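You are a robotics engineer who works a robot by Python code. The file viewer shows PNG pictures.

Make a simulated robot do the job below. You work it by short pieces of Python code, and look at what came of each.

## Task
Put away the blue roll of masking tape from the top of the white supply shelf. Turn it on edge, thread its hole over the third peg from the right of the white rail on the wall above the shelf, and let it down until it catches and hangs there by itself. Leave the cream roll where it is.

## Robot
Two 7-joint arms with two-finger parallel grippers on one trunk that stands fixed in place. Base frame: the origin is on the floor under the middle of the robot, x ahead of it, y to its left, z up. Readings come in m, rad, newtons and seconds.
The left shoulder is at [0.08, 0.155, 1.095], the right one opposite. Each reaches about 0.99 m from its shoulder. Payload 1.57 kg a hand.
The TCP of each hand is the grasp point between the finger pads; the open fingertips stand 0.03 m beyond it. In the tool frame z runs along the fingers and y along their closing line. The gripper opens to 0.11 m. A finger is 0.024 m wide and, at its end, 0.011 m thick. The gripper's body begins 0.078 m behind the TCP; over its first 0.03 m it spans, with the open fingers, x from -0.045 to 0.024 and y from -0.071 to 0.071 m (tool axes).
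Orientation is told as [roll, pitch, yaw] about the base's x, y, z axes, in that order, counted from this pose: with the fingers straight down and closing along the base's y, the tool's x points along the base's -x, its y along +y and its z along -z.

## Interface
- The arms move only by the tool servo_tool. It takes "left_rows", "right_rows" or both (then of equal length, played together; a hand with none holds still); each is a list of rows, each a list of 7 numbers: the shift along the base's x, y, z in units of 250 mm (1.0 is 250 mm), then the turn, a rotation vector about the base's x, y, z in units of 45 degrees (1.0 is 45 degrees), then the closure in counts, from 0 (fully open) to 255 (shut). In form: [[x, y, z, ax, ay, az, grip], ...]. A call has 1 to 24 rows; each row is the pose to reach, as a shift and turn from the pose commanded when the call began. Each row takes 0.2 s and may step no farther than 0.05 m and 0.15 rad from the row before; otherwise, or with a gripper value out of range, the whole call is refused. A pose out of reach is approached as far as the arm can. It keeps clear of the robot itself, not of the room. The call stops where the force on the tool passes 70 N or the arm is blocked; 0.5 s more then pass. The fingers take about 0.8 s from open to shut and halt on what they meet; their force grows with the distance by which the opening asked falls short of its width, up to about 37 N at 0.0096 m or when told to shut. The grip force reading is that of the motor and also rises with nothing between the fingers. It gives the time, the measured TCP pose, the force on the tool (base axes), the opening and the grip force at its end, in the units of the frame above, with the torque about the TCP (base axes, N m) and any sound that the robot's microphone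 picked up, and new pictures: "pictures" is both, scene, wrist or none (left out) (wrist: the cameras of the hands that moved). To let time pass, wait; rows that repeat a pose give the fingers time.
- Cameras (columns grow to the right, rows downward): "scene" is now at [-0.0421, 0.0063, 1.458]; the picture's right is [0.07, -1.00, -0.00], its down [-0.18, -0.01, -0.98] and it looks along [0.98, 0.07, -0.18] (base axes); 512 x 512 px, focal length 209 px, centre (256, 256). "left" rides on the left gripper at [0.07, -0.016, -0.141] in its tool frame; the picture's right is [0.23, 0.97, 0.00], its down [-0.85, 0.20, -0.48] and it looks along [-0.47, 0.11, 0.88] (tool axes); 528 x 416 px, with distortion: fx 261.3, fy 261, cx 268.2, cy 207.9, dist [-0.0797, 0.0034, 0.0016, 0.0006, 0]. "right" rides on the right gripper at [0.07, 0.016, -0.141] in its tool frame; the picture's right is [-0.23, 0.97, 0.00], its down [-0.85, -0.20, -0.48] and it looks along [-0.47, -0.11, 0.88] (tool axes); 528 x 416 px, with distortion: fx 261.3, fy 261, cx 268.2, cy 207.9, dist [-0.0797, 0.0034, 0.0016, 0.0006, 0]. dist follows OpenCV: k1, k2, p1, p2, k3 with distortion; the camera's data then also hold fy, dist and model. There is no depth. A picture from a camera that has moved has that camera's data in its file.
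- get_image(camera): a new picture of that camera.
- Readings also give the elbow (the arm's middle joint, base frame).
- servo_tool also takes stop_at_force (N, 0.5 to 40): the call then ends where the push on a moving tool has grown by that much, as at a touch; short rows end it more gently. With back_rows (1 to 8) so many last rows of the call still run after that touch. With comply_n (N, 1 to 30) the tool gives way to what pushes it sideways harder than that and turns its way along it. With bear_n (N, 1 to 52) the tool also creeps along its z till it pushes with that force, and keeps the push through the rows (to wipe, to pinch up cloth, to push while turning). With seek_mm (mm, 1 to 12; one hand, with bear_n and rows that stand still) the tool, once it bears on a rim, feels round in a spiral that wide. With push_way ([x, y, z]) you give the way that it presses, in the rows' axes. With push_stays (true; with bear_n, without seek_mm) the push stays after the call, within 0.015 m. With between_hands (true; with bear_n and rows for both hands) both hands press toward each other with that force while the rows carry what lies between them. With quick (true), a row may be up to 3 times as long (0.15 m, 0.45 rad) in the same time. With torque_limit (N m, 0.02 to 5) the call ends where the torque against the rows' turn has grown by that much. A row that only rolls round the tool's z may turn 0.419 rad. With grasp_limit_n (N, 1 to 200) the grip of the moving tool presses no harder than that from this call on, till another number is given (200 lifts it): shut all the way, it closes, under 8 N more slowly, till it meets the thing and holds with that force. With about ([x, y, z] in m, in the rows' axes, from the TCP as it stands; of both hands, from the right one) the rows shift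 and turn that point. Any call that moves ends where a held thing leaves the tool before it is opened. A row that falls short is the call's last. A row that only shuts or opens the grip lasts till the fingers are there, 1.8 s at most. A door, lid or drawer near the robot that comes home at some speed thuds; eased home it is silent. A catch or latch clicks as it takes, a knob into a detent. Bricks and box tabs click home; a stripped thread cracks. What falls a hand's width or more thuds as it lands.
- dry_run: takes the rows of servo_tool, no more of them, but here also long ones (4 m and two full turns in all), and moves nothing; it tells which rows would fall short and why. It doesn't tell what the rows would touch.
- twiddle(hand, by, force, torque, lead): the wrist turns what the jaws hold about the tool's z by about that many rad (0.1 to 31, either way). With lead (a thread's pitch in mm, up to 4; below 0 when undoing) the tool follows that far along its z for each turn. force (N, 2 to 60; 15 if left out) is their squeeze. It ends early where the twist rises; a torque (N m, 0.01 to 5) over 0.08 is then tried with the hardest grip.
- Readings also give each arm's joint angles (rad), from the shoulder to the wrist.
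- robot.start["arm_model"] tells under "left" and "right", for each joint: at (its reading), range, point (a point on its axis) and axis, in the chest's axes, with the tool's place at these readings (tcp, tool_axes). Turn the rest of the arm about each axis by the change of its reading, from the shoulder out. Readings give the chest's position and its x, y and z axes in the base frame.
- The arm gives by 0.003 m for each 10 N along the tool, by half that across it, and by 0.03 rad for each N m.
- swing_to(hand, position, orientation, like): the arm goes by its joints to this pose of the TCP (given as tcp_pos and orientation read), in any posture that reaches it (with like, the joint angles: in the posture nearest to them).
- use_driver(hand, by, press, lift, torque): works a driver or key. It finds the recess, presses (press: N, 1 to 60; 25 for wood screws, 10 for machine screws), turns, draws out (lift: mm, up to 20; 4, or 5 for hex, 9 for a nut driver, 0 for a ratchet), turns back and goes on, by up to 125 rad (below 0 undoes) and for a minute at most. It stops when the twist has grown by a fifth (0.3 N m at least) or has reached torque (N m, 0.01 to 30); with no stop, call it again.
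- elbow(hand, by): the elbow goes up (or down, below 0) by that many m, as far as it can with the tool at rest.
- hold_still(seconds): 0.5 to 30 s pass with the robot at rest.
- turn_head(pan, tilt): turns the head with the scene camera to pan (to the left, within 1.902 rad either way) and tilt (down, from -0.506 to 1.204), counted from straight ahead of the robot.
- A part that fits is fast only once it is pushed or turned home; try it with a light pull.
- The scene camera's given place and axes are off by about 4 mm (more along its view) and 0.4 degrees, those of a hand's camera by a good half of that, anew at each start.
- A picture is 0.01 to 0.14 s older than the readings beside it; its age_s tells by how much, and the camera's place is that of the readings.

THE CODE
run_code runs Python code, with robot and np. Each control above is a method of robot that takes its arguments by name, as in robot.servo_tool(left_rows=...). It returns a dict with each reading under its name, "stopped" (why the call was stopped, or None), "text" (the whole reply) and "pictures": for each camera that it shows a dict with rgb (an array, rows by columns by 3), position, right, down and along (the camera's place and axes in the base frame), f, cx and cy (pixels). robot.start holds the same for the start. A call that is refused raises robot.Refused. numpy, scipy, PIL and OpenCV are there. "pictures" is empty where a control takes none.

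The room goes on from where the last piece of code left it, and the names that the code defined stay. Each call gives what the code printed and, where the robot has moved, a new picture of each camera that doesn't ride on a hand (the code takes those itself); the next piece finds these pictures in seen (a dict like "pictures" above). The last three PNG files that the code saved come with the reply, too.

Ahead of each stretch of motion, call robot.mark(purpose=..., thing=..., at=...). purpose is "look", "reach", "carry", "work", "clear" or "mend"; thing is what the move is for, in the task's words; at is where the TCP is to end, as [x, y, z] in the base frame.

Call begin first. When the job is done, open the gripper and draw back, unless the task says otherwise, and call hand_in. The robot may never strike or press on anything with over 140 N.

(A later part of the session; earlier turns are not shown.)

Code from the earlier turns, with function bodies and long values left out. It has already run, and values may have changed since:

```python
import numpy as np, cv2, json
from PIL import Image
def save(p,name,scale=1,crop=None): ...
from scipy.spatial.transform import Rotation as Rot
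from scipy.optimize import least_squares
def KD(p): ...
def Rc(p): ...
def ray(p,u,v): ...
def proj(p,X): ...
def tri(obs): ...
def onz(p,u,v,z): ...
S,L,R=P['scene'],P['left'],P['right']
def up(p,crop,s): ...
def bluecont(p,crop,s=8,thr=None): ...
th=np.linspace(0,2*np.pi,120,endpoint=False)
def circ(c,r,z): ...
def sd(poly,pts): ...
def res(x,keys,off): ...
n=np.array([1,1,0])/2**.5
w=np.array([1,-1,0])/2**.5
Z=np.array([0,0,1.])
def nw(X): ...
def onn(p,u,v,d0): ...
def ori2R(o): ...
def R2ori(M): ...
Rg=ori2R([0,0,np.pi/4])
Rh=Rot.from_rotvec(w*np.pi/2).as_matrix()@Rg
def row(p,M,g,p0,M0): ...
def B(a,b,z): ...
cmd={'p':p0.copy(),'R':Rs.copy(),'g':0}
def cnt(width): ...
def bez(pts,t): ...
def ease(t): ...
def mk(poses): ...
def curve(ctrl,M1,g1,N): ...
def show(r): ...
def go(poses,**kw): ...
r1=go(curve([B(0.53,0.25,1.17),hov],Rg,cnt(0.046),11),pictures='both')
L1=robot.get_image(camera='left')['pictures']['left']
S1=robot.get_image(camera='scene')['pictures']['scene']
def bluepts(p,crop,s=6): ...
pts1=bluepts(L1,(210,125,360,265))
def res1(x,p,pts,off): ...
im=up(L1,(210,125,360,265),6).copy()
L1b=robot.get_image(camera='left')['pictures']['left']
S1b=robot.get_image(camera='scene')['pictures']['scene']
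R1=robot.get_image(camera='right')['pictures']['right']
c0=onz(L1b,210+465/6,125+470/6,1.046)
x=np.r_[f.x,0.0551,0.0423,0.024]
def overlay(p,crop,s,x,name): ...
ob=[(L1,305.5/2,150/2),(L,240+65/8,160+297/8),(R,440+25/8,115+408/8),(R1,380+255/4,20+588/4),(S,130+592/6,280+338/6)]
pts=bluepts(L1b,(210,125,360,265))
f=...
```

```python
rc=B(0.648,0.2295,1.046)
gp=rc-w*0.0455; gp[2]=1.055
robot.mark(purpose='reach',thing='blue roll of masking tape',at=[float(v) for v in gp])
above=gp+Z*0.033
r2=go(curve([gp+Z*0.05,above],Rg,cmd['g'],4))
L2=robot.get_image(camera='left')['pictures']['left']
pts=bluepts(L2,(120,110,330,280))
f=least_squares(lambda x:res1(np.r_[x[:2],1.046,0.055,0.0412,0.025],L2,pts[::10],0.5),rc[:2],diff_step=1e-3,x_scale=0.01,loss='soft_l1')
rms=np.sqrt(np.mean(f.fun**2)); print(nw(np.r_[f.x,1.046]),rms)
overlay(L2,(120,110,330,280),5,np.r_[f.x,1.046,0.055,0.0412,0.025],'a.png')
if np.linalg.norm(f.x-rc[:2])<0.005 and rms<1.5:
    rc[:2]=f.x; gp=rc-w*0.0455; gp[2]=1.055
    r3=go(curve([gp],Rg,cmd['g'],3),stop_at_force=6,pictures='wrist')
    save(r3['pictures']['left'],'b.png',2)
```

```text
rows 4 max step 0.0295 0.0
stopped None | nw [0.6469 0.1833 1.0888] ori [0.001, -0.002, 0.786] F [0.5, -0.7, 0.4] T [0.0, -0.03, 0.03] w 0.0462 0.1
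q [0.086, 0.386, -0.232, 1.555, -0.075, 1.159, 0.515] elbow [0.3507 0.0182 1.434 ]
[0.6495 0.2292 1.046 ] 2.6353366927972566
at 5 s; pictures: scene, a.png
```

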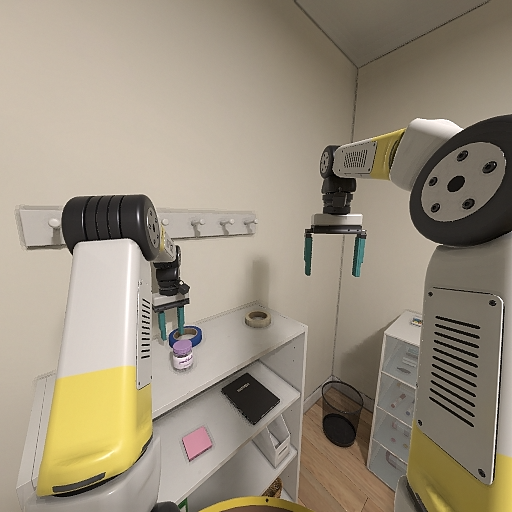

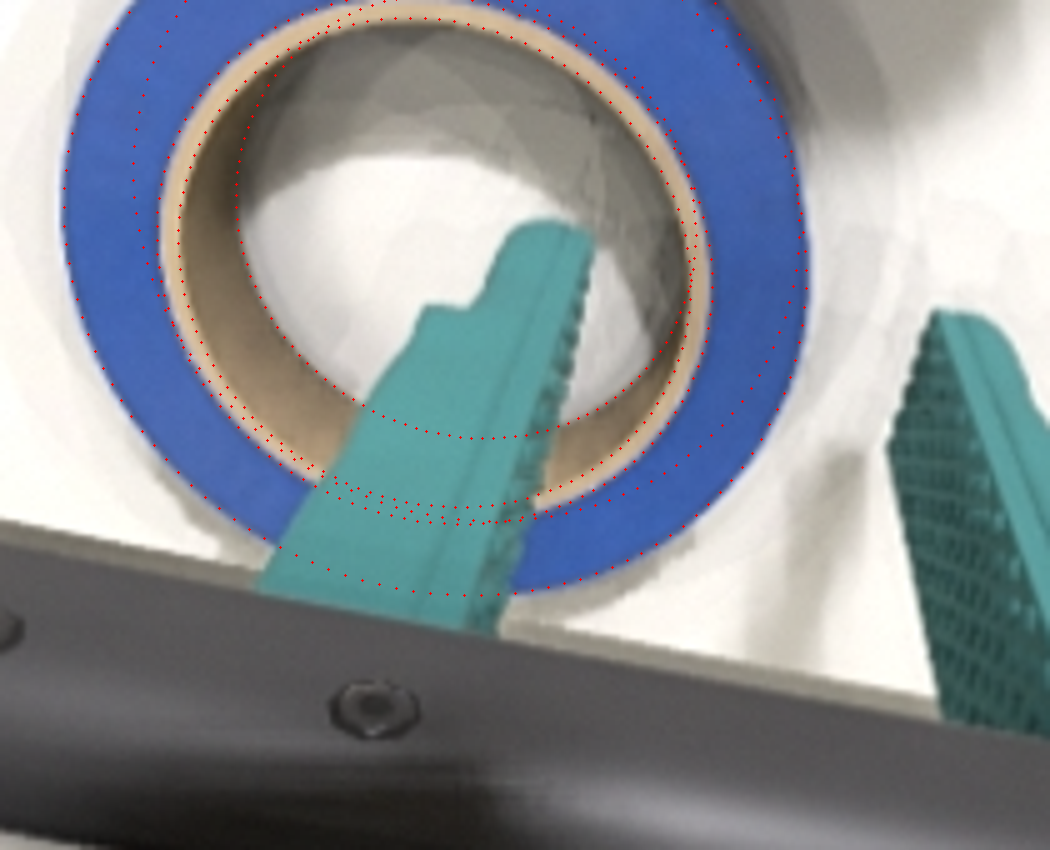

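```python
gp=B(0.650,0.1843,1.0545)
robot.mark(purpose='reach',thing='blue roll of masking tape',at=[float(v) for v in gp])
r3=go(curve([gp],Rg,cmd['g'],3),stop_at_force=8)
if not r3['stopped']:
    r4=go([(gp,Rg,255)],pictures='wrist')
    L4=robot.get_image(camera='left')['pictures']['left']; save(L4,'a.png',2)
```

```text
rows 3 max step 0.0137 0.0
stopped None | nw [0.6478 0.1822 1.0536] ori [0.001, -0.002, 0.786] F [0.4, -1.0, 0.1] T [-0.03, -0.01, -0.03] w 0.0462 0.1
q [0.098, 0.419, -0.232, 1.604, -0.07, 1.077, 0.508] elbow [0.359  0.0231 1.4304]
rows 1 max step 0 0.0
stopped None | nw [0.6477 0.1826 1.0541] ori [0.001, 0.0, 0.786] F [-0.3, 0.0, 0.3] T [-0.02, -0.02, 0.01] w 0.0185 36.9
q [0.098, 0.421, -0.232, 1.6, -0.068, 1.08, 0.508] elbow [0.359  0.0231 1.4304]
at 7 s; pictures: scene, a.png
```

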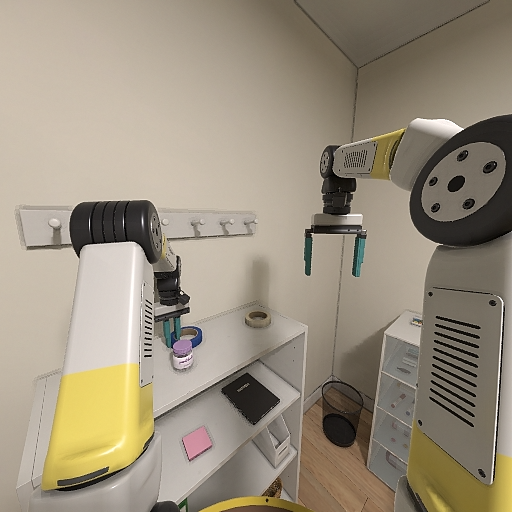

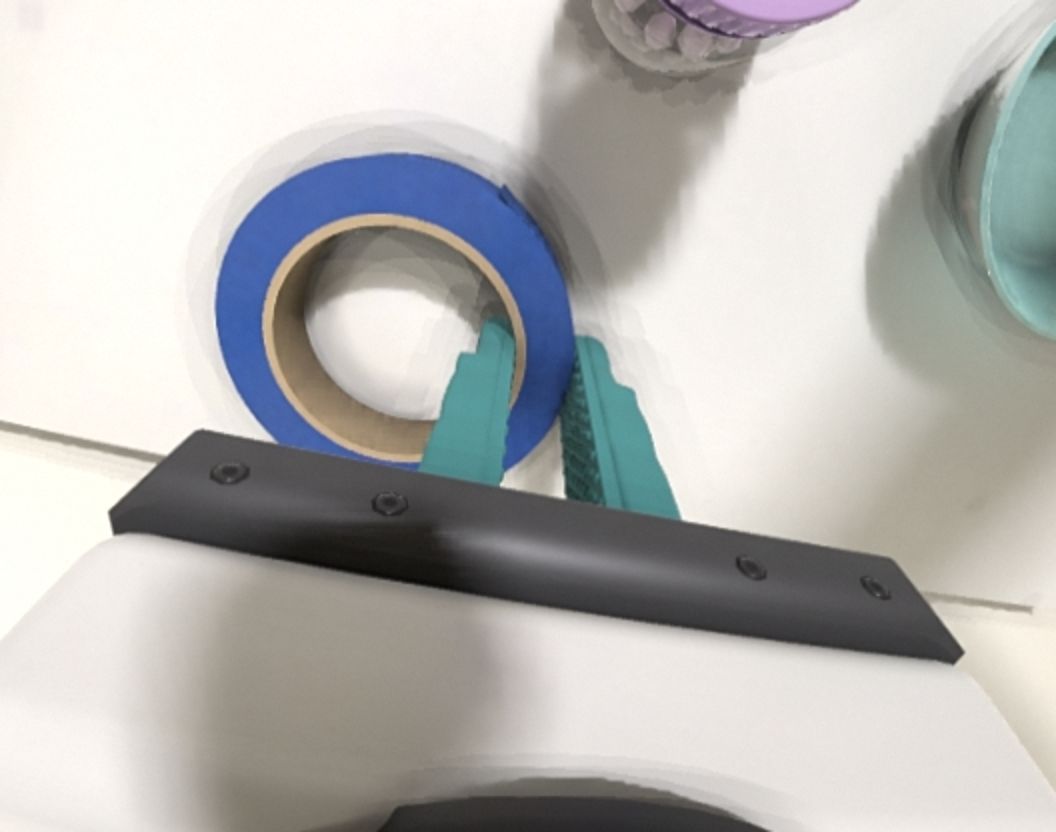

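```python
pre=B(0.555,0.2595,1.432)
N=18;poses=[]
for i in range(1,N+1):
    t=ease(i/N)
    p=bez([gp,gp+Z*0.11,B(0.545,0.25,1.25),pre],t)
    s=np.clip((i-1.5)/(N-1.5),0,1); s=0.6*s+0.4*(3*s*s-2*s**3)
    poses.append((p,Rot.from_rotvec(w*np.pi/2*s).as_matrix()@Rg,255))
pegs=[B(a,b,1.44) for a in (0.64,0.68,0.71) for b in (0.06,0.183,0.305,0.428)]
ringT=np.vstack([np.c_[0.055*np.cos(th),-0.0455+0.055*np.sin(th),np.full_like(th,zz)] for zz in (0.008,0.033)])
jar=B(0.524,0.167,0)
for p,M,g in poses:
    ring=p+ringT@M.T
    axis=[p-M[:,2]*d for d in np.linspace(0.08,0.25,10)]
    dj=np.hypot(np.maximum(np.linalg.norm(ring[:,:2]-jar[:2],axis=1)-0.032,0),np.maximum(ring[:,2]-1.095,0)).min()
    cam=p+M@[0.07,-0.016,-0.141]
    print(nw(p),'ring zmin %.3f nmax %.3f jar %.3f ring-peg %.3f axis-peg %.3f'%(ring[:,2].min(),(ring@n).max(),dj,min(np.linalg.norm(ring-q,axis=1).min() for q in pegs),min(np.linalg.norm(a-q) for a in axis for q in pegs)),'cam',nw(cam),'wrist',axis[-1].round(3))
print(robot.dry_run(left_rows=mk(poses))['text'])
```

```text
[0.6497 0.1845 1.0651] ring zmin 1.032 nmax 0.705 jar 0.054 ring-peg 0.383 axis-peg 0.125 cam [0.5797 0.2005 1.2061] wrist [0.59  0.329 1.315]
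[0.6484 0.1853 1.0781] ring zmin 1.044 nmax 0.704 jar 0.053 ring-peg 0.369 axis-peg 0.112 cam [0.5742 0.2013 1.217 ] wrist [0.584 0.322 1.328]
[0.6458 0.1869 1.0934] ring zmin 1.055 nmax 0.704 jar 0.052 ring-peg 0.351 axis-peg 0.100 cam [0.5621 0.2029 1.2266] wrist [0.571 0.307 1.342]
[0.6416 0.1896 1.1104] ring zmin 1.068 nmax 0.702 jar 0.051 ring-peg 0.330 axis-peg 0.095 cam [0.5473 0.2056 1.2364] wrist [0.556 0.288 1.356]
[0.6357 0.1935 1.129 ] ring zmin 1.082 nmax 0.698 jar 0.051 ring-peg 0.307 axis-peg 0.101 cam [0.5303 0.2095 1.2459] wrist [0.539 0.265 1.37 ]
[0.6281 0.1984 1.149 ] ring zmin 1.098 nmax 0.691 jar 0.055 ring-peg 0.283 axis-peg 0.119 cam [0.5116 0.2144 1.2549] wrist [0.52  0.24  1.382]
[0.6191 0.2044 1.1702] ring zmin 1.116 nmax 0.683 jar 0.060 ring-peg 0.256 axis-peg 0.144 cam [0.4922 0.2204 1.2633] wrist [0.501 0.212 1.392]
[0.6091 0.2111 1.1927] ring zmin 1.135 nmax 0.673 jar 0.072 ring-peg 0.228 axis-peg 0.165 cam [0.4728 0.2271 1.2713] wrist [0.482 0.184 1.401]
[0.5987 0.2183 1.2162] ring zmin 1.156 nmax 0.662 jar 0.088 ring-peg 0.198 axis-peg 0.179 cam [0.4544 0.2343 1.279 ] wrist [0.464 0.155 1.407]
[0.5885 0.2257 1.2409] ring zmin 1.178 nmax 0.650 jar 0.109 ring-peg 0.167 axis-peg 0.185 cam [0.4379 0.2417 1.2868] wrist [0.447 0.128 1.413]
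[0.579  0.2328 1.2664] ring zmin 1.203 nmax 0.638 jar 0.132 ring-peg 0.138 axis-peg 0.184 cam [0.4242 0.2488 1.2949] wrist [0.433 0.103 1.416]
[0.5707 0.2394 1.2925] ring zmin 1.228 nmax 0.627 jar 0.157 ring-peg 0.111 axis-peg 0.184 cam [0.4137 0.2554 1.3036] wrist [0.42  0.082 1.419]
[0.564  0.2452 1.3189] ring zmin 1.255 nmax 0.617 jar 0.183 ring-peg 0.088 axis-peg 0.183 cam [0.4067 0.2612 1.313 ] wrist [0.411 0.064 1.422]
[0.5591 0.2501 1.345 ] ring zmin 1.282 nmax 0.608 jar 0.210 ring-peg 0.063 axis-peg 0.180 cam [0.4032 0.2661 1.3231] wrist [0.404 0.051 1.424]
[0.556  0.2538 1.3703] ring zmin 1.309 nmax 0.600 jar 0.237 ring-peg 0.046 axis-peg 0.178 cam [0.4029 0.2698 1.3337] wrist [0.4   0.041 1.426]
[0.5546 0.2566 1.3938] ring zmin 1.335 nmax 0.595 jar 0.262 ring-peg 0.045 axis-peg 0.175 cam [0.4052 0.2726 1.3441] wrist [0.399 0.036 1.429]
[0.5544 0.2584 1.4147] ring zmin 1.358 nmax 0.591 jar 0.283 ring-peg 0.056 axis-peg 0.173 cam [0.4092 0.2744 1.3538] wrist [0.398 0.033 1.431]
[0.555  0.2595 1.432 ] ring zmin 1.377 nmax 0.588 jar 0.300 ring-peg 0.070 axis-peg 0.171 cam [0.414  0.2755 1.362 ] wrist [0.399 0.032 1.432]
rows 18 max step 0.0282 0.114
every row is in reach
at 7 s; pictures: scene
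```

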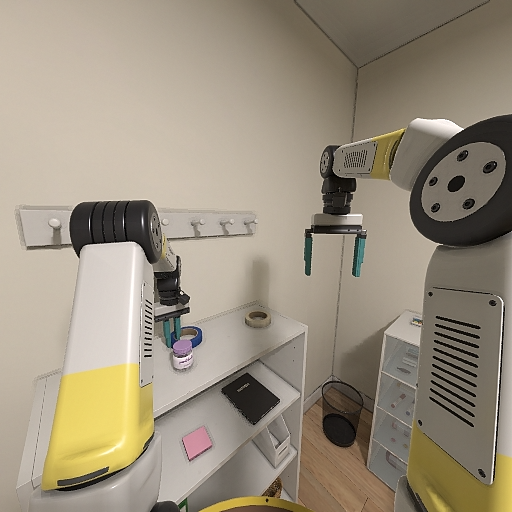

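```python
robot.mark(purpose='carry',thing='blue roll of masking tape',at=[float(v) for v in pre])
r5=go(poses)
L5=robot.get_image(camera='left')['pictures']['left']; save(L5,'a.png',2)
S5=robot.get_image(camera='scene')['pictures']['scene']
```

```text
rows 18 max step 0.0282 0.114
stopped None | nw [0.5536 0.2584 1.4328] ori [2.337, -1.564, -1.554] F [-0.7, 0.4, -1.0] T [0.03, 0.04, -0.01] w 0.0181 36.8
q [-0.482, -0.047, 0.007, 1.957, -1.789, 1.326, 1.838] elbow [ 0.2167 -0.0781  1.4829]
at 11 s; pictures: scene, a.png
```

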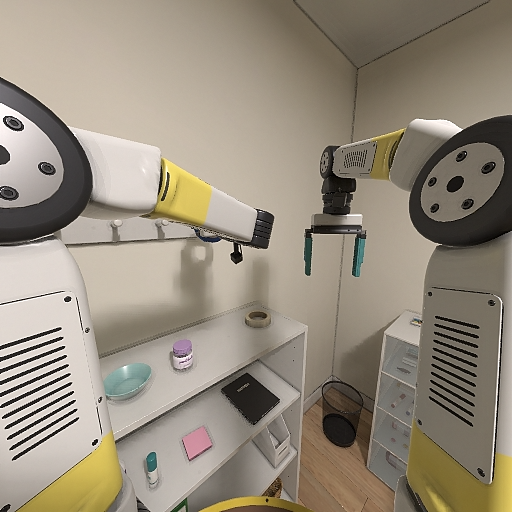

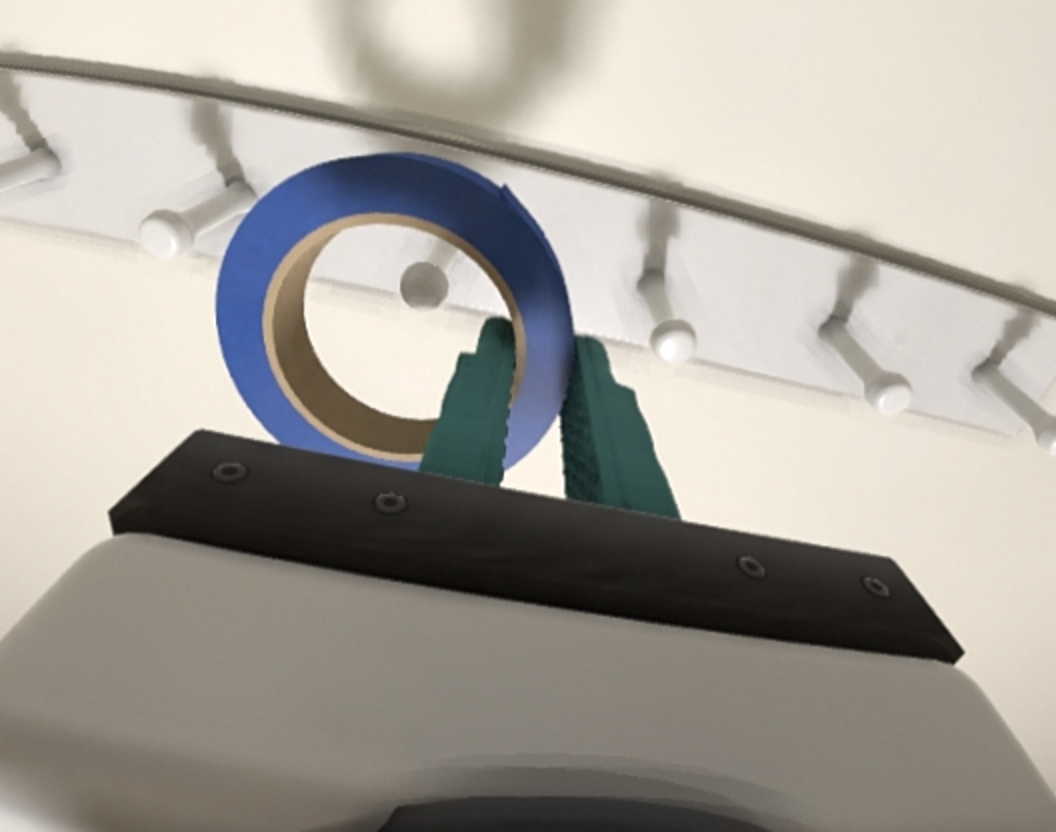

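```python
S2=seen['scene']
save(L5,'a.png',6,(50,60,250,180)); save(L5,'b.png',5,(290,90,528,240))
kn={2:((165/2,235/2),(S1,110+728/6,180+249/6)),3:((424/2,285/2),(S1,110+550/6,180+250/6)),4:((672/2,341/2),(S,110+330/6,190+192/6))}
for k,(a,b) in kn.items():
    for off in (0,0.5):
        X,e=tri([(L5,a[0]-off,a[1]-off),(b[0],b[1]-off,b[2]-off)]);print('knob',k,off,nw(X),e)
bs={1:((45/2,162/2),(S1,110+812/6,180+262/6)),2:((238/2,197/2),(S1,110+672/6,180+260/6)),4:((652/2,284/2),(S,110+285/6,190+208/6))}
for k,(a,b) in bs.items():
    X,e=tri([(L5,a[0]-.5,a[1]-.5),(b[0],b[1]-.5,b[2]-.5)]);print('base',k,nw(X),e)
for d in (0.64,0.65):
    print(d,[nw(onn(L5,u/2-.5,v/2-.5,d)) for u,v in ((165,235),(424,285),(672,341),(887,393))])
for d in (0.705,0.715):
    print(d,[nw(onn(L5,u/2-.5,v/2-.5,d)) for u,v in ((45,162),(238,197),(652,284),(833,330),(986,374))])
# ring in tool frame
M5=ori2R(r5['left_orientation']);p5=np.array(r5['left_tcp_pos'])
def ringfit(p,pT,MT,crop,x0=(0,-0.0455,0.008)):
    q=dict(p);q['position']=(np.array(p['position'])-pT)@MT*[1,-1,-1]
    for k in ('right','down','along'): q[k]=np.array(p[k])@MT*[1,-1,-1]
    pts=bluepts(p,crop)
    f=least_squares(lambda x:res1(np.r_[x[0]-1,x[1]-1,x[2]-1,0.055,0.0412,0.025],q,pts[::10],0.5),np.array(x0)*[1,-1,-1]+1,diff_step=1e-4,x_scale=0.01,loss='cauchy')
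    return (f.x-1)*[1,-1,-1],np.median(abs(f.fun))
print(ringfit(L4,np.array(r4['left_tcp_pos']),ori2R(r4['left_orientation']),(90,60,310,250)))
print(ringfit(L5,p5,M5,(90,60,310,250)))
```

```text
knob 2 0 [0.6705 0.4452 1.4397] [array([ 0.4, -0. ]), array([ 0.1, -0. ])]
knob 2 0.5 [0.6786 0.4498 1.4416] [array([1.6, 0. ]), array([ 0.4, -0. ])]
knob 3 0 [0.6696 0.3152 1.4398] [array([-1.4,  1.1]), array([-0.4,  0.4])]
knob 3 0.5 [0.6765 0.3169 1.4414] [array([-1.4,  1. ]), array([-0.3,  0.3])]
knob 4 0 [0.6633 0.1871 1.4396] [array([-1.9,  2.1]), array([-0.4,  0.8])]
knob 4 0.5 [0.6669 0.1866 1.4407] [array([-2.1,  2.4]), array([-0.4,  0.9])]
base 1 [0.7403 0.5693 1.4286] [array([1.4, 0.5]), array([0.3, 0.1])]
base 2 [0.7584 0.4539 1.4324] [array([-0.1,  0. ]), array([-0.,  0.])]
base 4 [0.7429 0.1857 1.4302] [array([-1.7,  2.2]), array([-0.4,  1. ])]
0.64 [array([0.64  , 0.4258, 1.4301]), array([0.64  , 0.3099, 1.4291]), array([0.64  , 0.1948, 1.4295]), array([0.64  , 0.0787, 1.4298])]
0.65 [array([0.65  , 0.4325, 1.4332]), array([0.65  , 0.3115, 1.4321]), array([0.65  , 0.1913, 1.4325]), array([0.65  , 0.0701, 1.4328])]
0.705 [array([0.705 , 0.5393, 1.421 ]), array([0.705 , 0.426 , 1.4214]), array([0.705 , 0.1947, 1.4193]), array([0.705 , 0.0791, 1.4195]), array([ 0.705 , -0.038 ,  1.4207])]
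0.715 [array([0.715 , 0.5484, 1.4231]), array([0.715 , 0.4312, 1.4234]), array([0.715 , 0.192 , 1.4213]), array([0.715 , 0.0725, 1.4215]), array([ 0.715 , -0.0486,  1.4227])]
(array([ 0.00324058, -0.04722459,  0.00824674]), np.float64(0.3325012511927439))
(array([ 0.00443385, -0.04562892,  0.00874376]), np.float64(1.5606961024413457))
at 11 s; pictures: a.png, b.png
```

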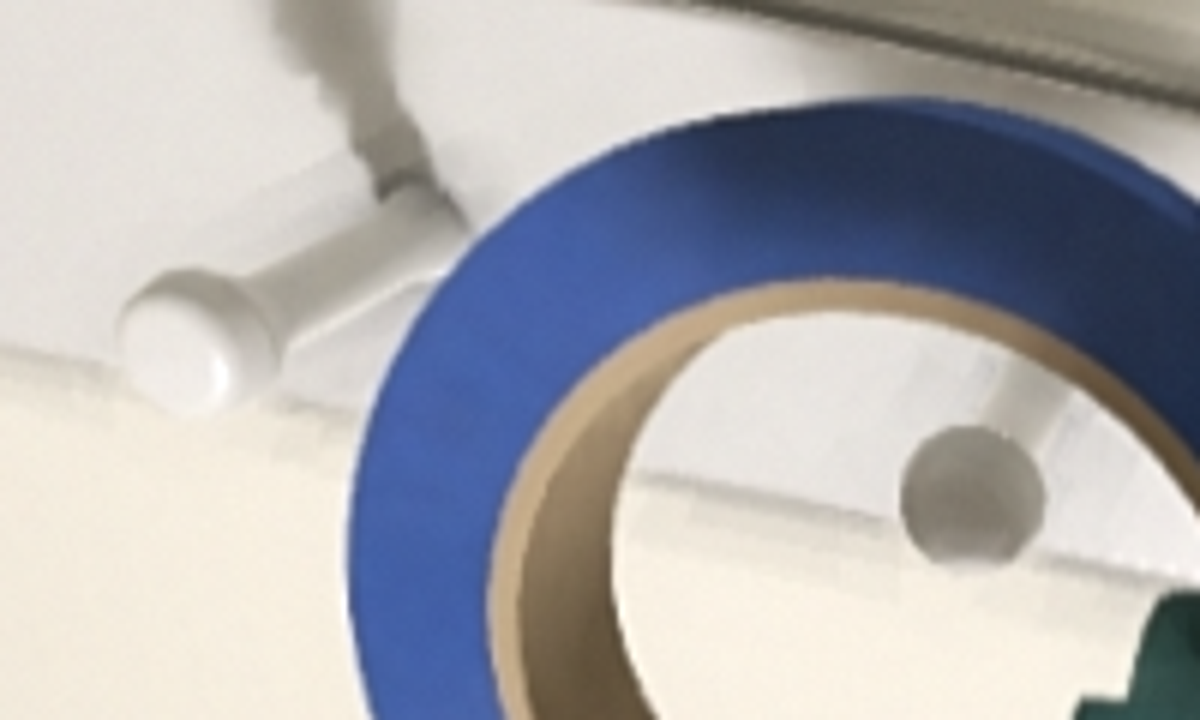

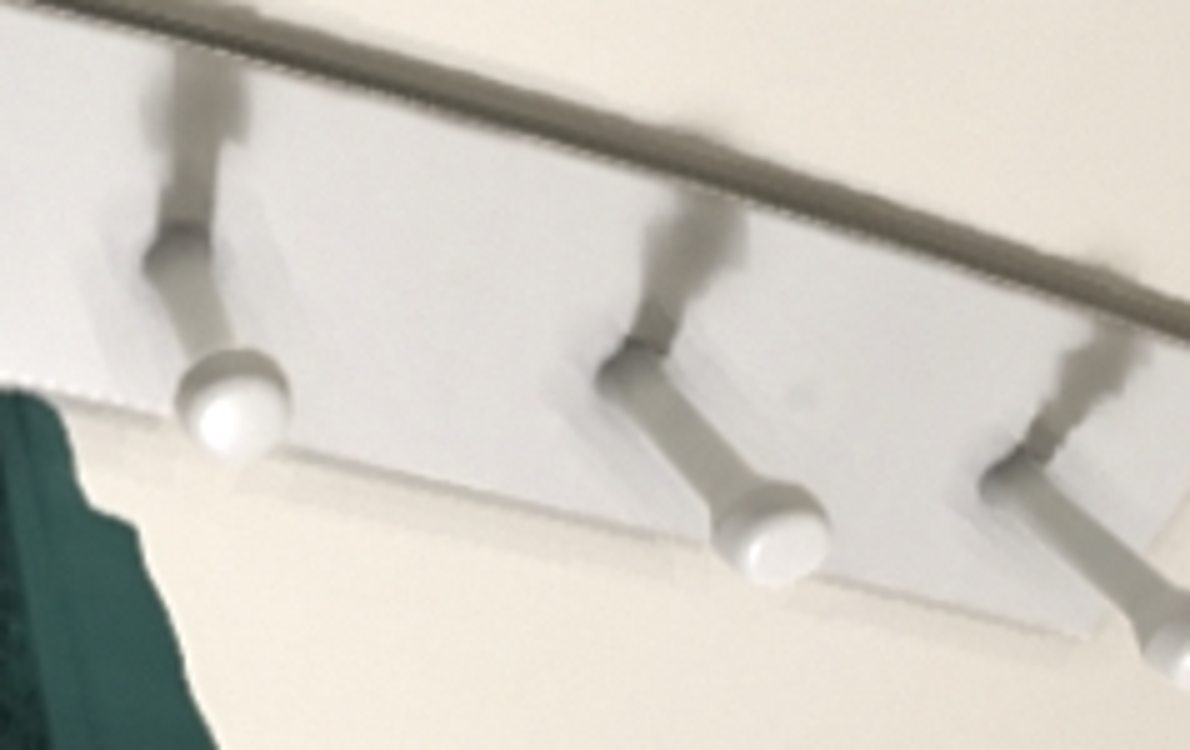

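```python
mid=B(0.657,0.266,1.4265)
robot.mark(purpose='carry',thing='blue roll of masking tape, over the third peg from the right',at=[float(v) for v in mid])
r6=go(curve([B(0.59,0.266,1.4265),mid],Rh,255,7))
L6=robot.get_image(camera='left')['pictures']['left']; save(L6,'a.png',2); save(L6,'b.png',5,(90,60,310,250))
```

```text
rows 7 max step 0.0191 0.0
stopped None | nw [0.6572 0.2643 1.4272] ori [2.006, -1.565, -1.221] F [-0.6, 0.3, -1.0] T [0.04, 0.07, -0.02] w 0.0181 36.1
q [-0.353, 0.068, -0.108, 1.81, -1.869, 1.093, 1.869] elbow [ 0.2411 -0.0431  1.4841]
at 13 s; pictures: scene, a.png, b.png
```

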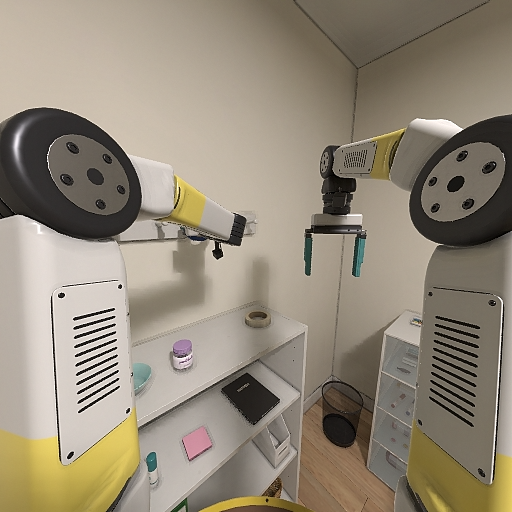

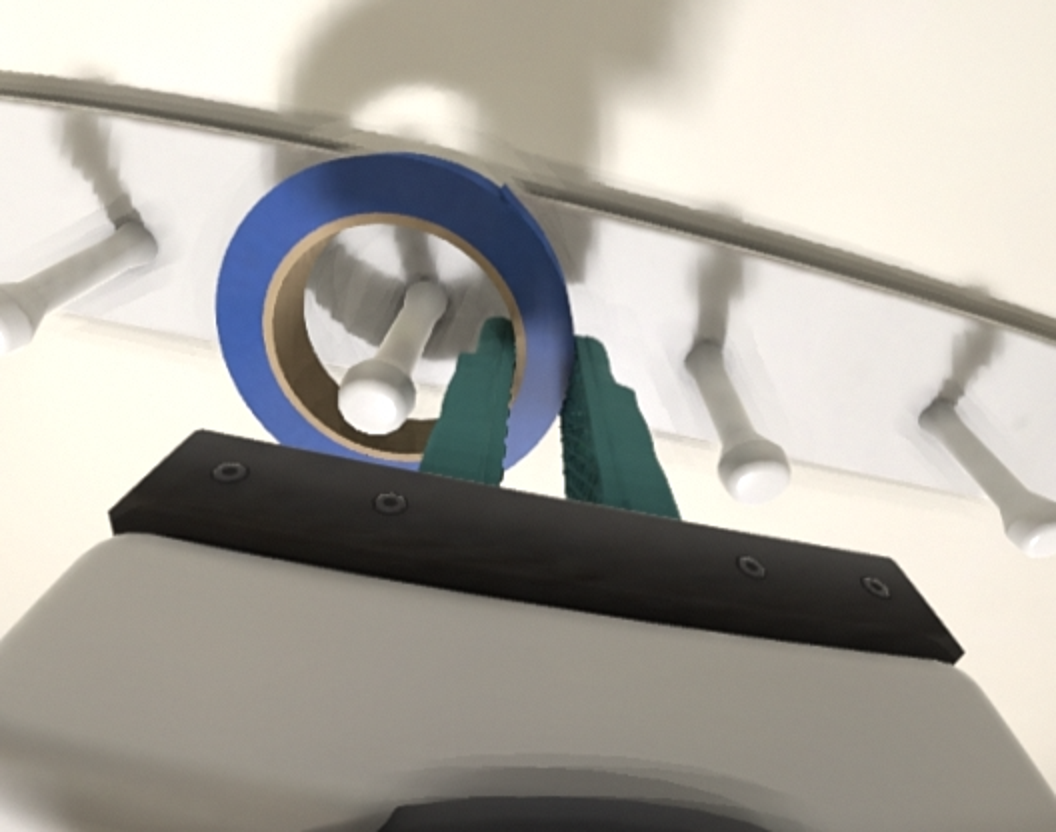

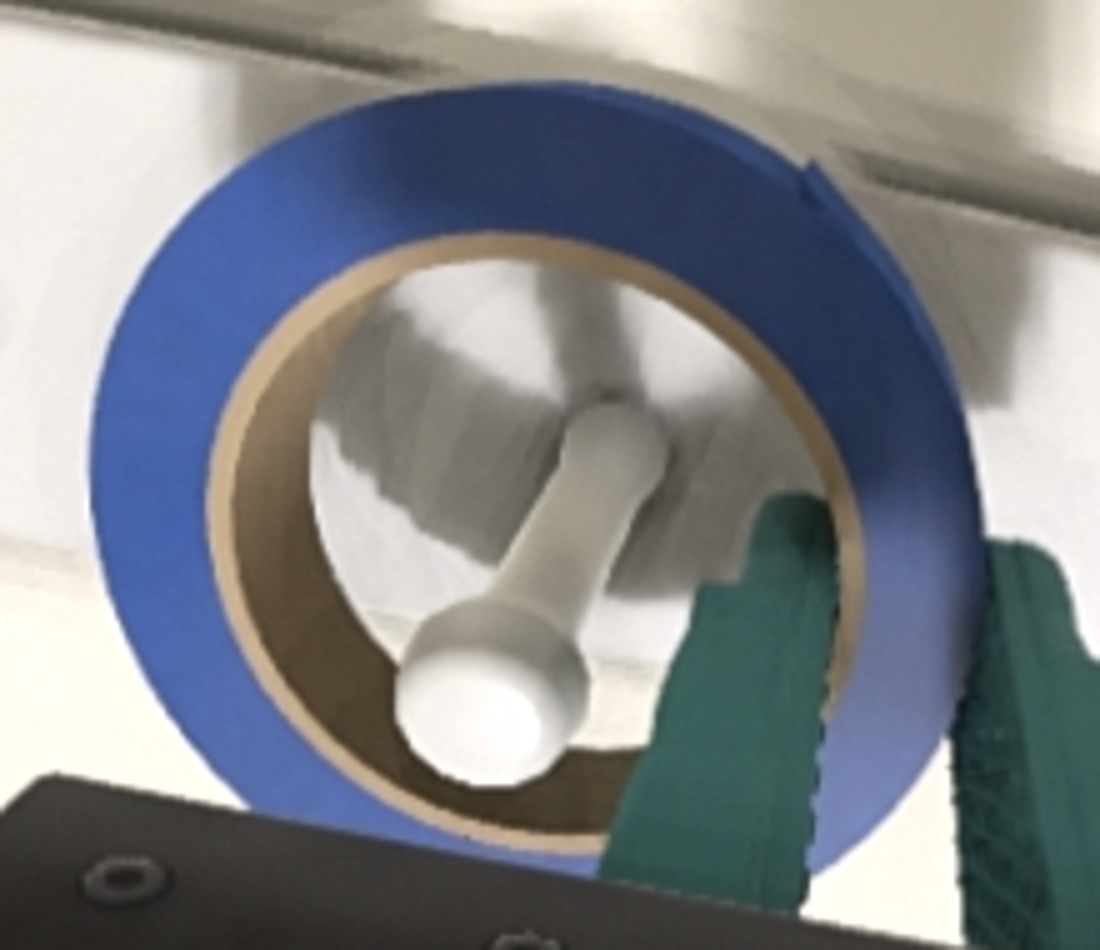

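```python
for nm,a,b in (('knob3',(50+972/6,60+497/6),(90+491/5,60+692/5)),('knob4',(290+234/5,90+405/5),(754/2,471/2)),('knob5',(290+772/5,90+533/5),(1036/2,525/2)),
  ('base2',(238/2,197/2),(133/2,243/2)),('base4',(290+178/5,90+262/5),(705/2,359/2)),('base5',(290+630/5,90+375/5),(938/2,417/2))):
    X,e=tri([(L5,a[0]-.5,a[1]-.5),(L6,b[0]-.5,b[1]-.5)]);print(nm,nw(X),e)
for d in (0.72,0.726,0.732): print(nw(onn(L6,90+615/5-.5,60+450/5-.5,d)))
```

```text
knob3 [0.6548 0.312  1.4339] [array([0.2, 0.1]), array([-0.3, -0.1])]
knob4 [0.6581 0.1875 1.4353] [array([-0.1,  0. ]), array([ 0.1, -0.1])]
knob5 [0.6617 0.059  1.4364] [array([-0.1,  0.1]), array([ 0.1, -0.1])]
base2 [0.7333 0.4406 1.4275] [array([0.1, 0.3]), array([-0.2, -0.4])]
base4 [0.73   0.1881 1.4247] [array([ 0.1, -0.1]), array([-0.2,  0.1])]
base5 [0.7271 0.0652 1.4244] [array([-0.2,  0.2]), array([ 0.3, -0.3])]
[0.72   0.3107 1.4225]
[0.726  0.3116 1.4245]
[0.732  0.3125 1.4265]
at 13 s; pictures: none, as the robot has not moved
```

```python
Rf=Rot.from_rotvec(w*np.radians(83)).as_matrix()@Rg
ringc=np.array([0.0035,-0.047,0.0207])
seat=B(0.6996,0.312,1.3973)-Rf@ringc + w*0.0012
print(nw(seat))
robot.mark(purpose='carry',thing='blue roll of masking tape, down onto the third peg from the right',at=[float(v) for v in seat])
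top=seat+Z*0.006
r7=go(curve([top+Z*0.016,top],Rf,255,5))
r8=go([(top-Z*0.0012*i,Rf,255) for i in range(1,11)],stop_at_force=2.5)
L8=robot.get_image(camera='left')['pictures']['left']; save(L8,'a.png',2)
```

```text
[0.6795 0.2662 1.4033]
rows 5 max step 0.0078 0.03
stopped None | nw [0.6785 0.2647 1.4104] ori [-0.006, -1.456, 0.792] F [0.2, -0.1, -0.9] T [-0.02, 0.03, 0.02] w 0.0181 36.8
q [-0.321, 0.096, -0.122, 1.737, -1.726, 1.012, 1.77] elbow [ 0.2473 -0.0319  1.4795]
rows 10 max step 0.0012 0.0
clock: 16.5
left_tcp_pos: [0.6662, 0.2928, 1.4058]
left_orientation: [-0.02, -1.456, 0.808]
left_contact_force: [0.4, 0.4, 1.0]
left_torque: [-0.05, 0.03, 0.01]
left_width: 0.0181
left_gripper_force: 37.2
left_joint angles: [-0.321, 0.096, -0.122, 1.747, -1.735, 1.012, 1.785]
left_elbow: [0.155, 0.1981, 1.4813]
right_tcp_pos: [0.4944, -0.1553, 1.3396]
right_orientation: [0.0, 0.002, 0.002]
right_contact_force: [0.0, -1.0, 0.1]
right_torque: [0.01, 0.0, 0.01]
right_width: 0.1097
right_gripper_force: 0.1
right_joint angles: [-0.258, 0.112, -0.082, 1.285, -0.152, 1.77, 0.148]
right_elbow: [0.1599, -0.1989, 1.477]
left joints allow a turn about the tool's z of: [4.712, -1.222]
chest position: [0.0836, 0.0, 1.0946]
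chest axes: [[1.0, 0.0, -0.0027], [0.0, 1.0, 0.0], [0.0027, 0.0, 1.0]]
head pan, tilt: [0.066, 0.183]
stopped in row 7 (left hand): the force on the tool changed by as much as was asked; the commanded pose now lies on the row's line, as far along as the tool got
stopped stopped in row 7 (left hand): the force on the tool changed by as much as was asked; the commanded pose now lies on the row's line, as far along as the tool got | nw [0.6781 0.264  1.4058] ori [-0.02, -1.456, 0.808] F [0.4, 0.4, 1.0] T [-0.05, 0.03, 0.01] w 0.0181 37.2
q [-0.321, 0.096, -0.122, 1.747, -1.735, 1.012, 1.785] elbow [ 0.2497 -0.0305  1.4813]
at 16 s; pictures: scene, a.png
```

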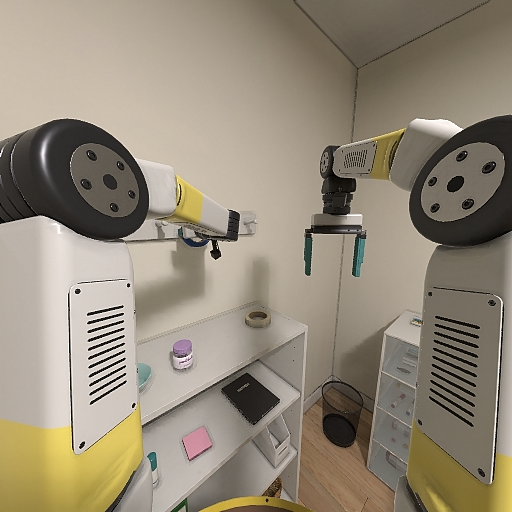

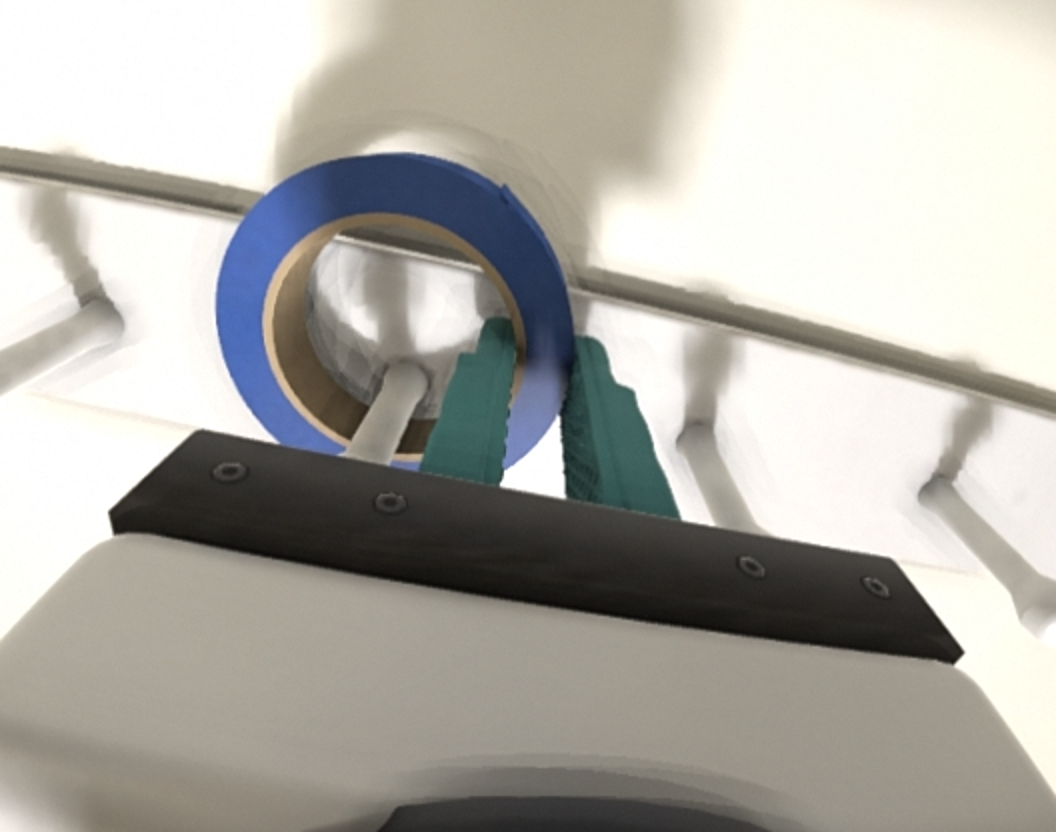

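```python
pc,Mc=cmd['p'].copy(),cmd['R'].copy()
back=-Mc[:,2]
end=pc+back*0.14
robot.mark(purpose='clear',thing='blue roll of masking tape',at=[float(v) for v in end])
g1=cnt(0.038)
r9=go([(pc,Mc,g1)])
L9=robot.get_image(camera='left')['pictures']['left']; save(L9,'a.png',2)
if r9['left_width']>0.033 and np.linalg.norm(r9['left_contact_force'])<3:
    ds=[0.006,0.018,0.035,0.055,0.077,0.098,0.117,0.132,0.14]
    gs=[g1]*5+[120,70,20,0]
    r10=go([(pc+back*d,Mc,g) for d,g in zip(ds,gs)])
    print(r10['text'])
    L10=robot.get_image(camera='left')['pictures']['left']; save(L10,'b.png',2)
```

```text
rows 1 max step 0 0
stopped None | nw [0.6783 0.2652 1.4047] ori [-0.015, -1.454, 0.798] F [0.1, 0.0, -0.1] T [-0.01, 0.04, -0.03] w 0.0385 0.0
q [-0.319, 0.098, -0.122, 1.747, -1.735, 1.012, 1.787] elbow [ 0.2497 -0.0305  1.4813]
rows 9 max step 0.022 0
stopped None | nw [0.5387 0.2647 1.4213] ori [0.043, -1.45, 0.739] F [0.8, 0.0, 0.8] T [-0.01, 0.03, 0.0] w 0.1096 0.1
q [-0.487, -0.045, 0.045, 1.904, -1.635, 1.332, 1.751] elbow [ 0.2148 -0.0776  1.4835]
clock: 19.7
left_tcp_pos: [0.5681, 0.1938, 1.4213]
left_orientation: [0.043, -1.45, 0.739]
left_contact_force: [0.8, 0.0, 0.8]
left_torque: [-0.01, 0.03, 0.0]
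left_width: 0.1096
left_gripper_force: 0.1
left_joint angles: [-0.487, -0.045, 0.045, 1.904, -1.635, 1.332, 1.751]
left_elbow: [0.097, 0.2068, 1.4835]
right_tcp_pos: [0.4944, -0.1555, 1.3396]
right_orientation: [0.0, 0.002, 0.002]
right_contact_force: [-0.9, 1.2, -0.1]
right_torque: [-0.03, 0.0, -0.02]
right_width: 0.1097
right_gripper_force: 0.2
right_joint angles: [-0.258, 0.113, -0.082, 1.285, -0.152, 1.77, 0.148]
right_elbow: [0.1591, -0.2, 1.4779]
left joints allow a turn about the tool's z of: [4.712, -1.222]
chest position: [0.0833, -0.0001, 1.0946]
chest axes: [[1.0, 0.0, -0.0024], [0.0, 1.0, 0.0001], [0.0024, -0.0001, 1.0]]
head pan, tilt: [0.066, 0.183]
at 20 s; pictures: scene, a.png, b.png
```

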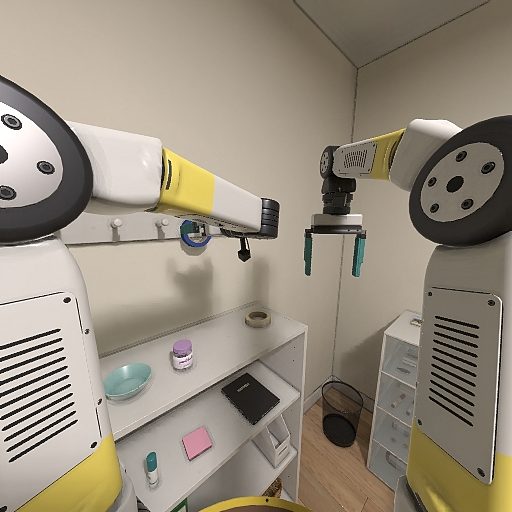

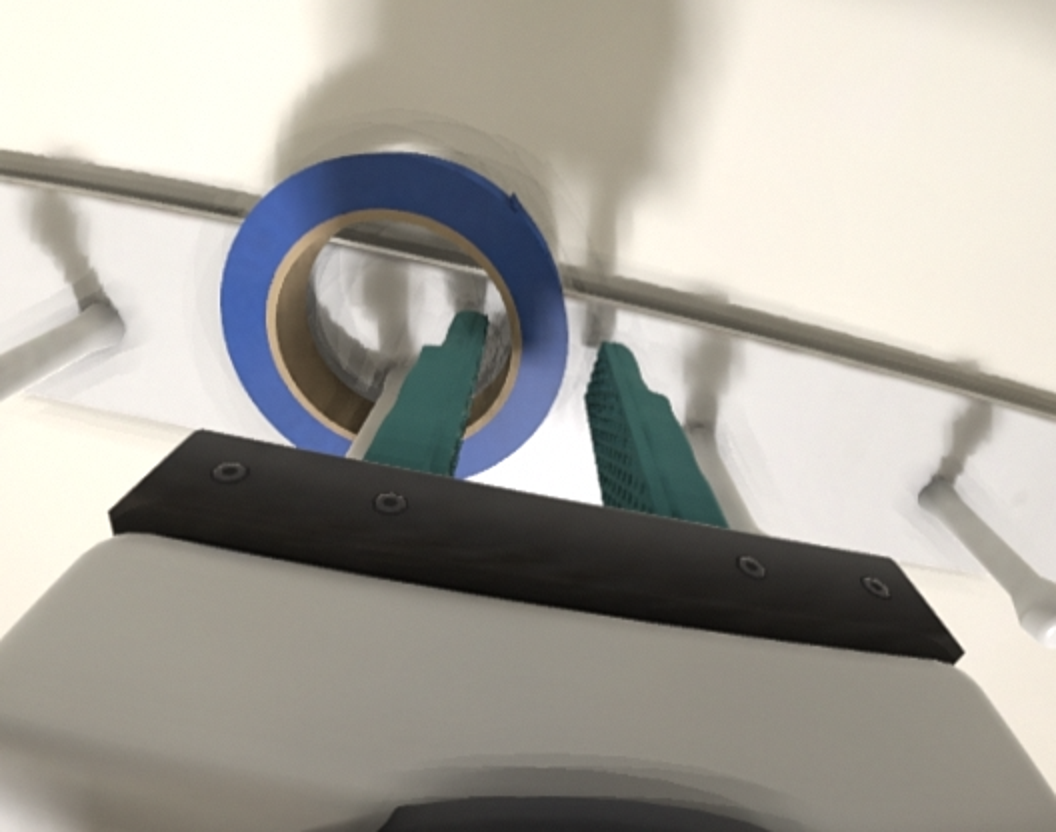

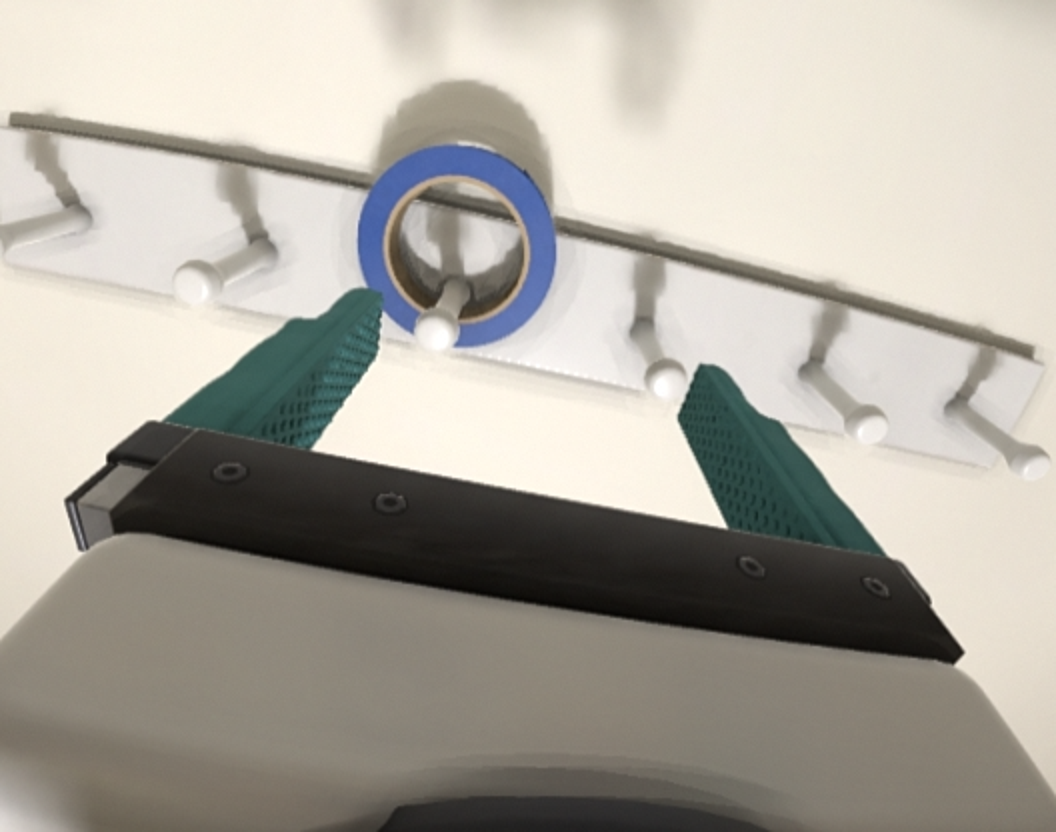

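```python
import time; time.sleep(2)
L11=robot.get_image(camera='left')['pictures']['left'];S11=robot.get_image(camera='scene')['pictures']['scene']
def cen(p):
    a=np.asarray(p['rgb']).astype(float);m=(a[...,2]-a[...,1])>35;return np.argwhere(m).mean(0).round(2),m.sum()
print(cen(L10),cen(L11))
Image.fromarray(np.asarray(L11['rgb']).astype(np.uint8)).rotate(180).resize((1056,832),Image.BICUBIC).save('a.png')
Image.fromarray(np.hstack([up(S,(100,200,320,420),3),up(S11,(100,200,320,420),3)])).save('b.png')
```

```text
(array([115.92, 229.62]), np.int64(3110)) (array([116.12, 229.56]), np.int64(3222))
at 20 s; pictures: a.png, b.png
```

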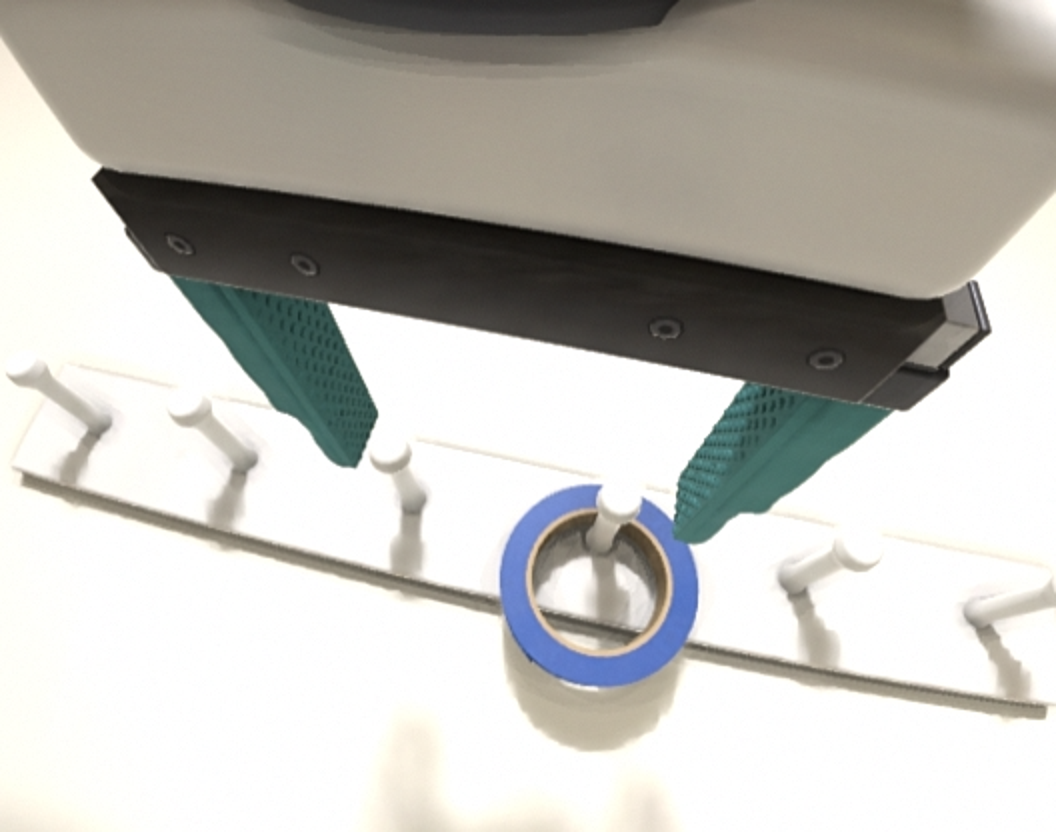

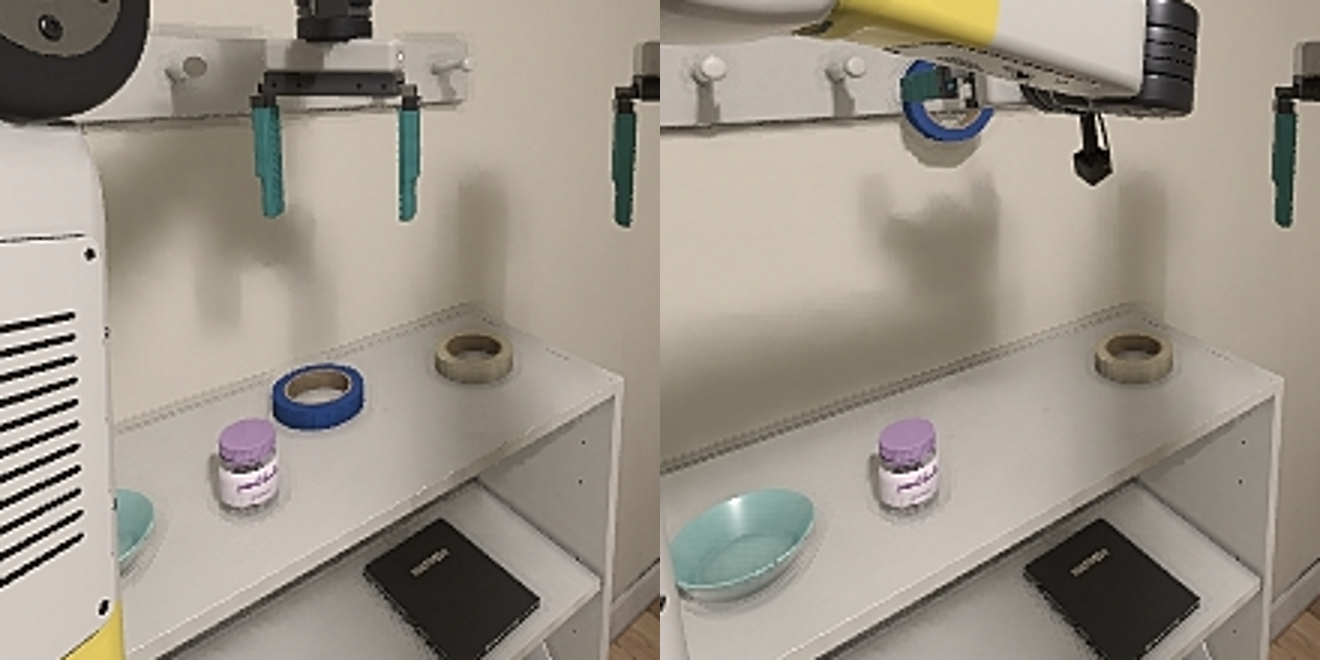

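Request:
hand_in()

```text
Handed in.
```

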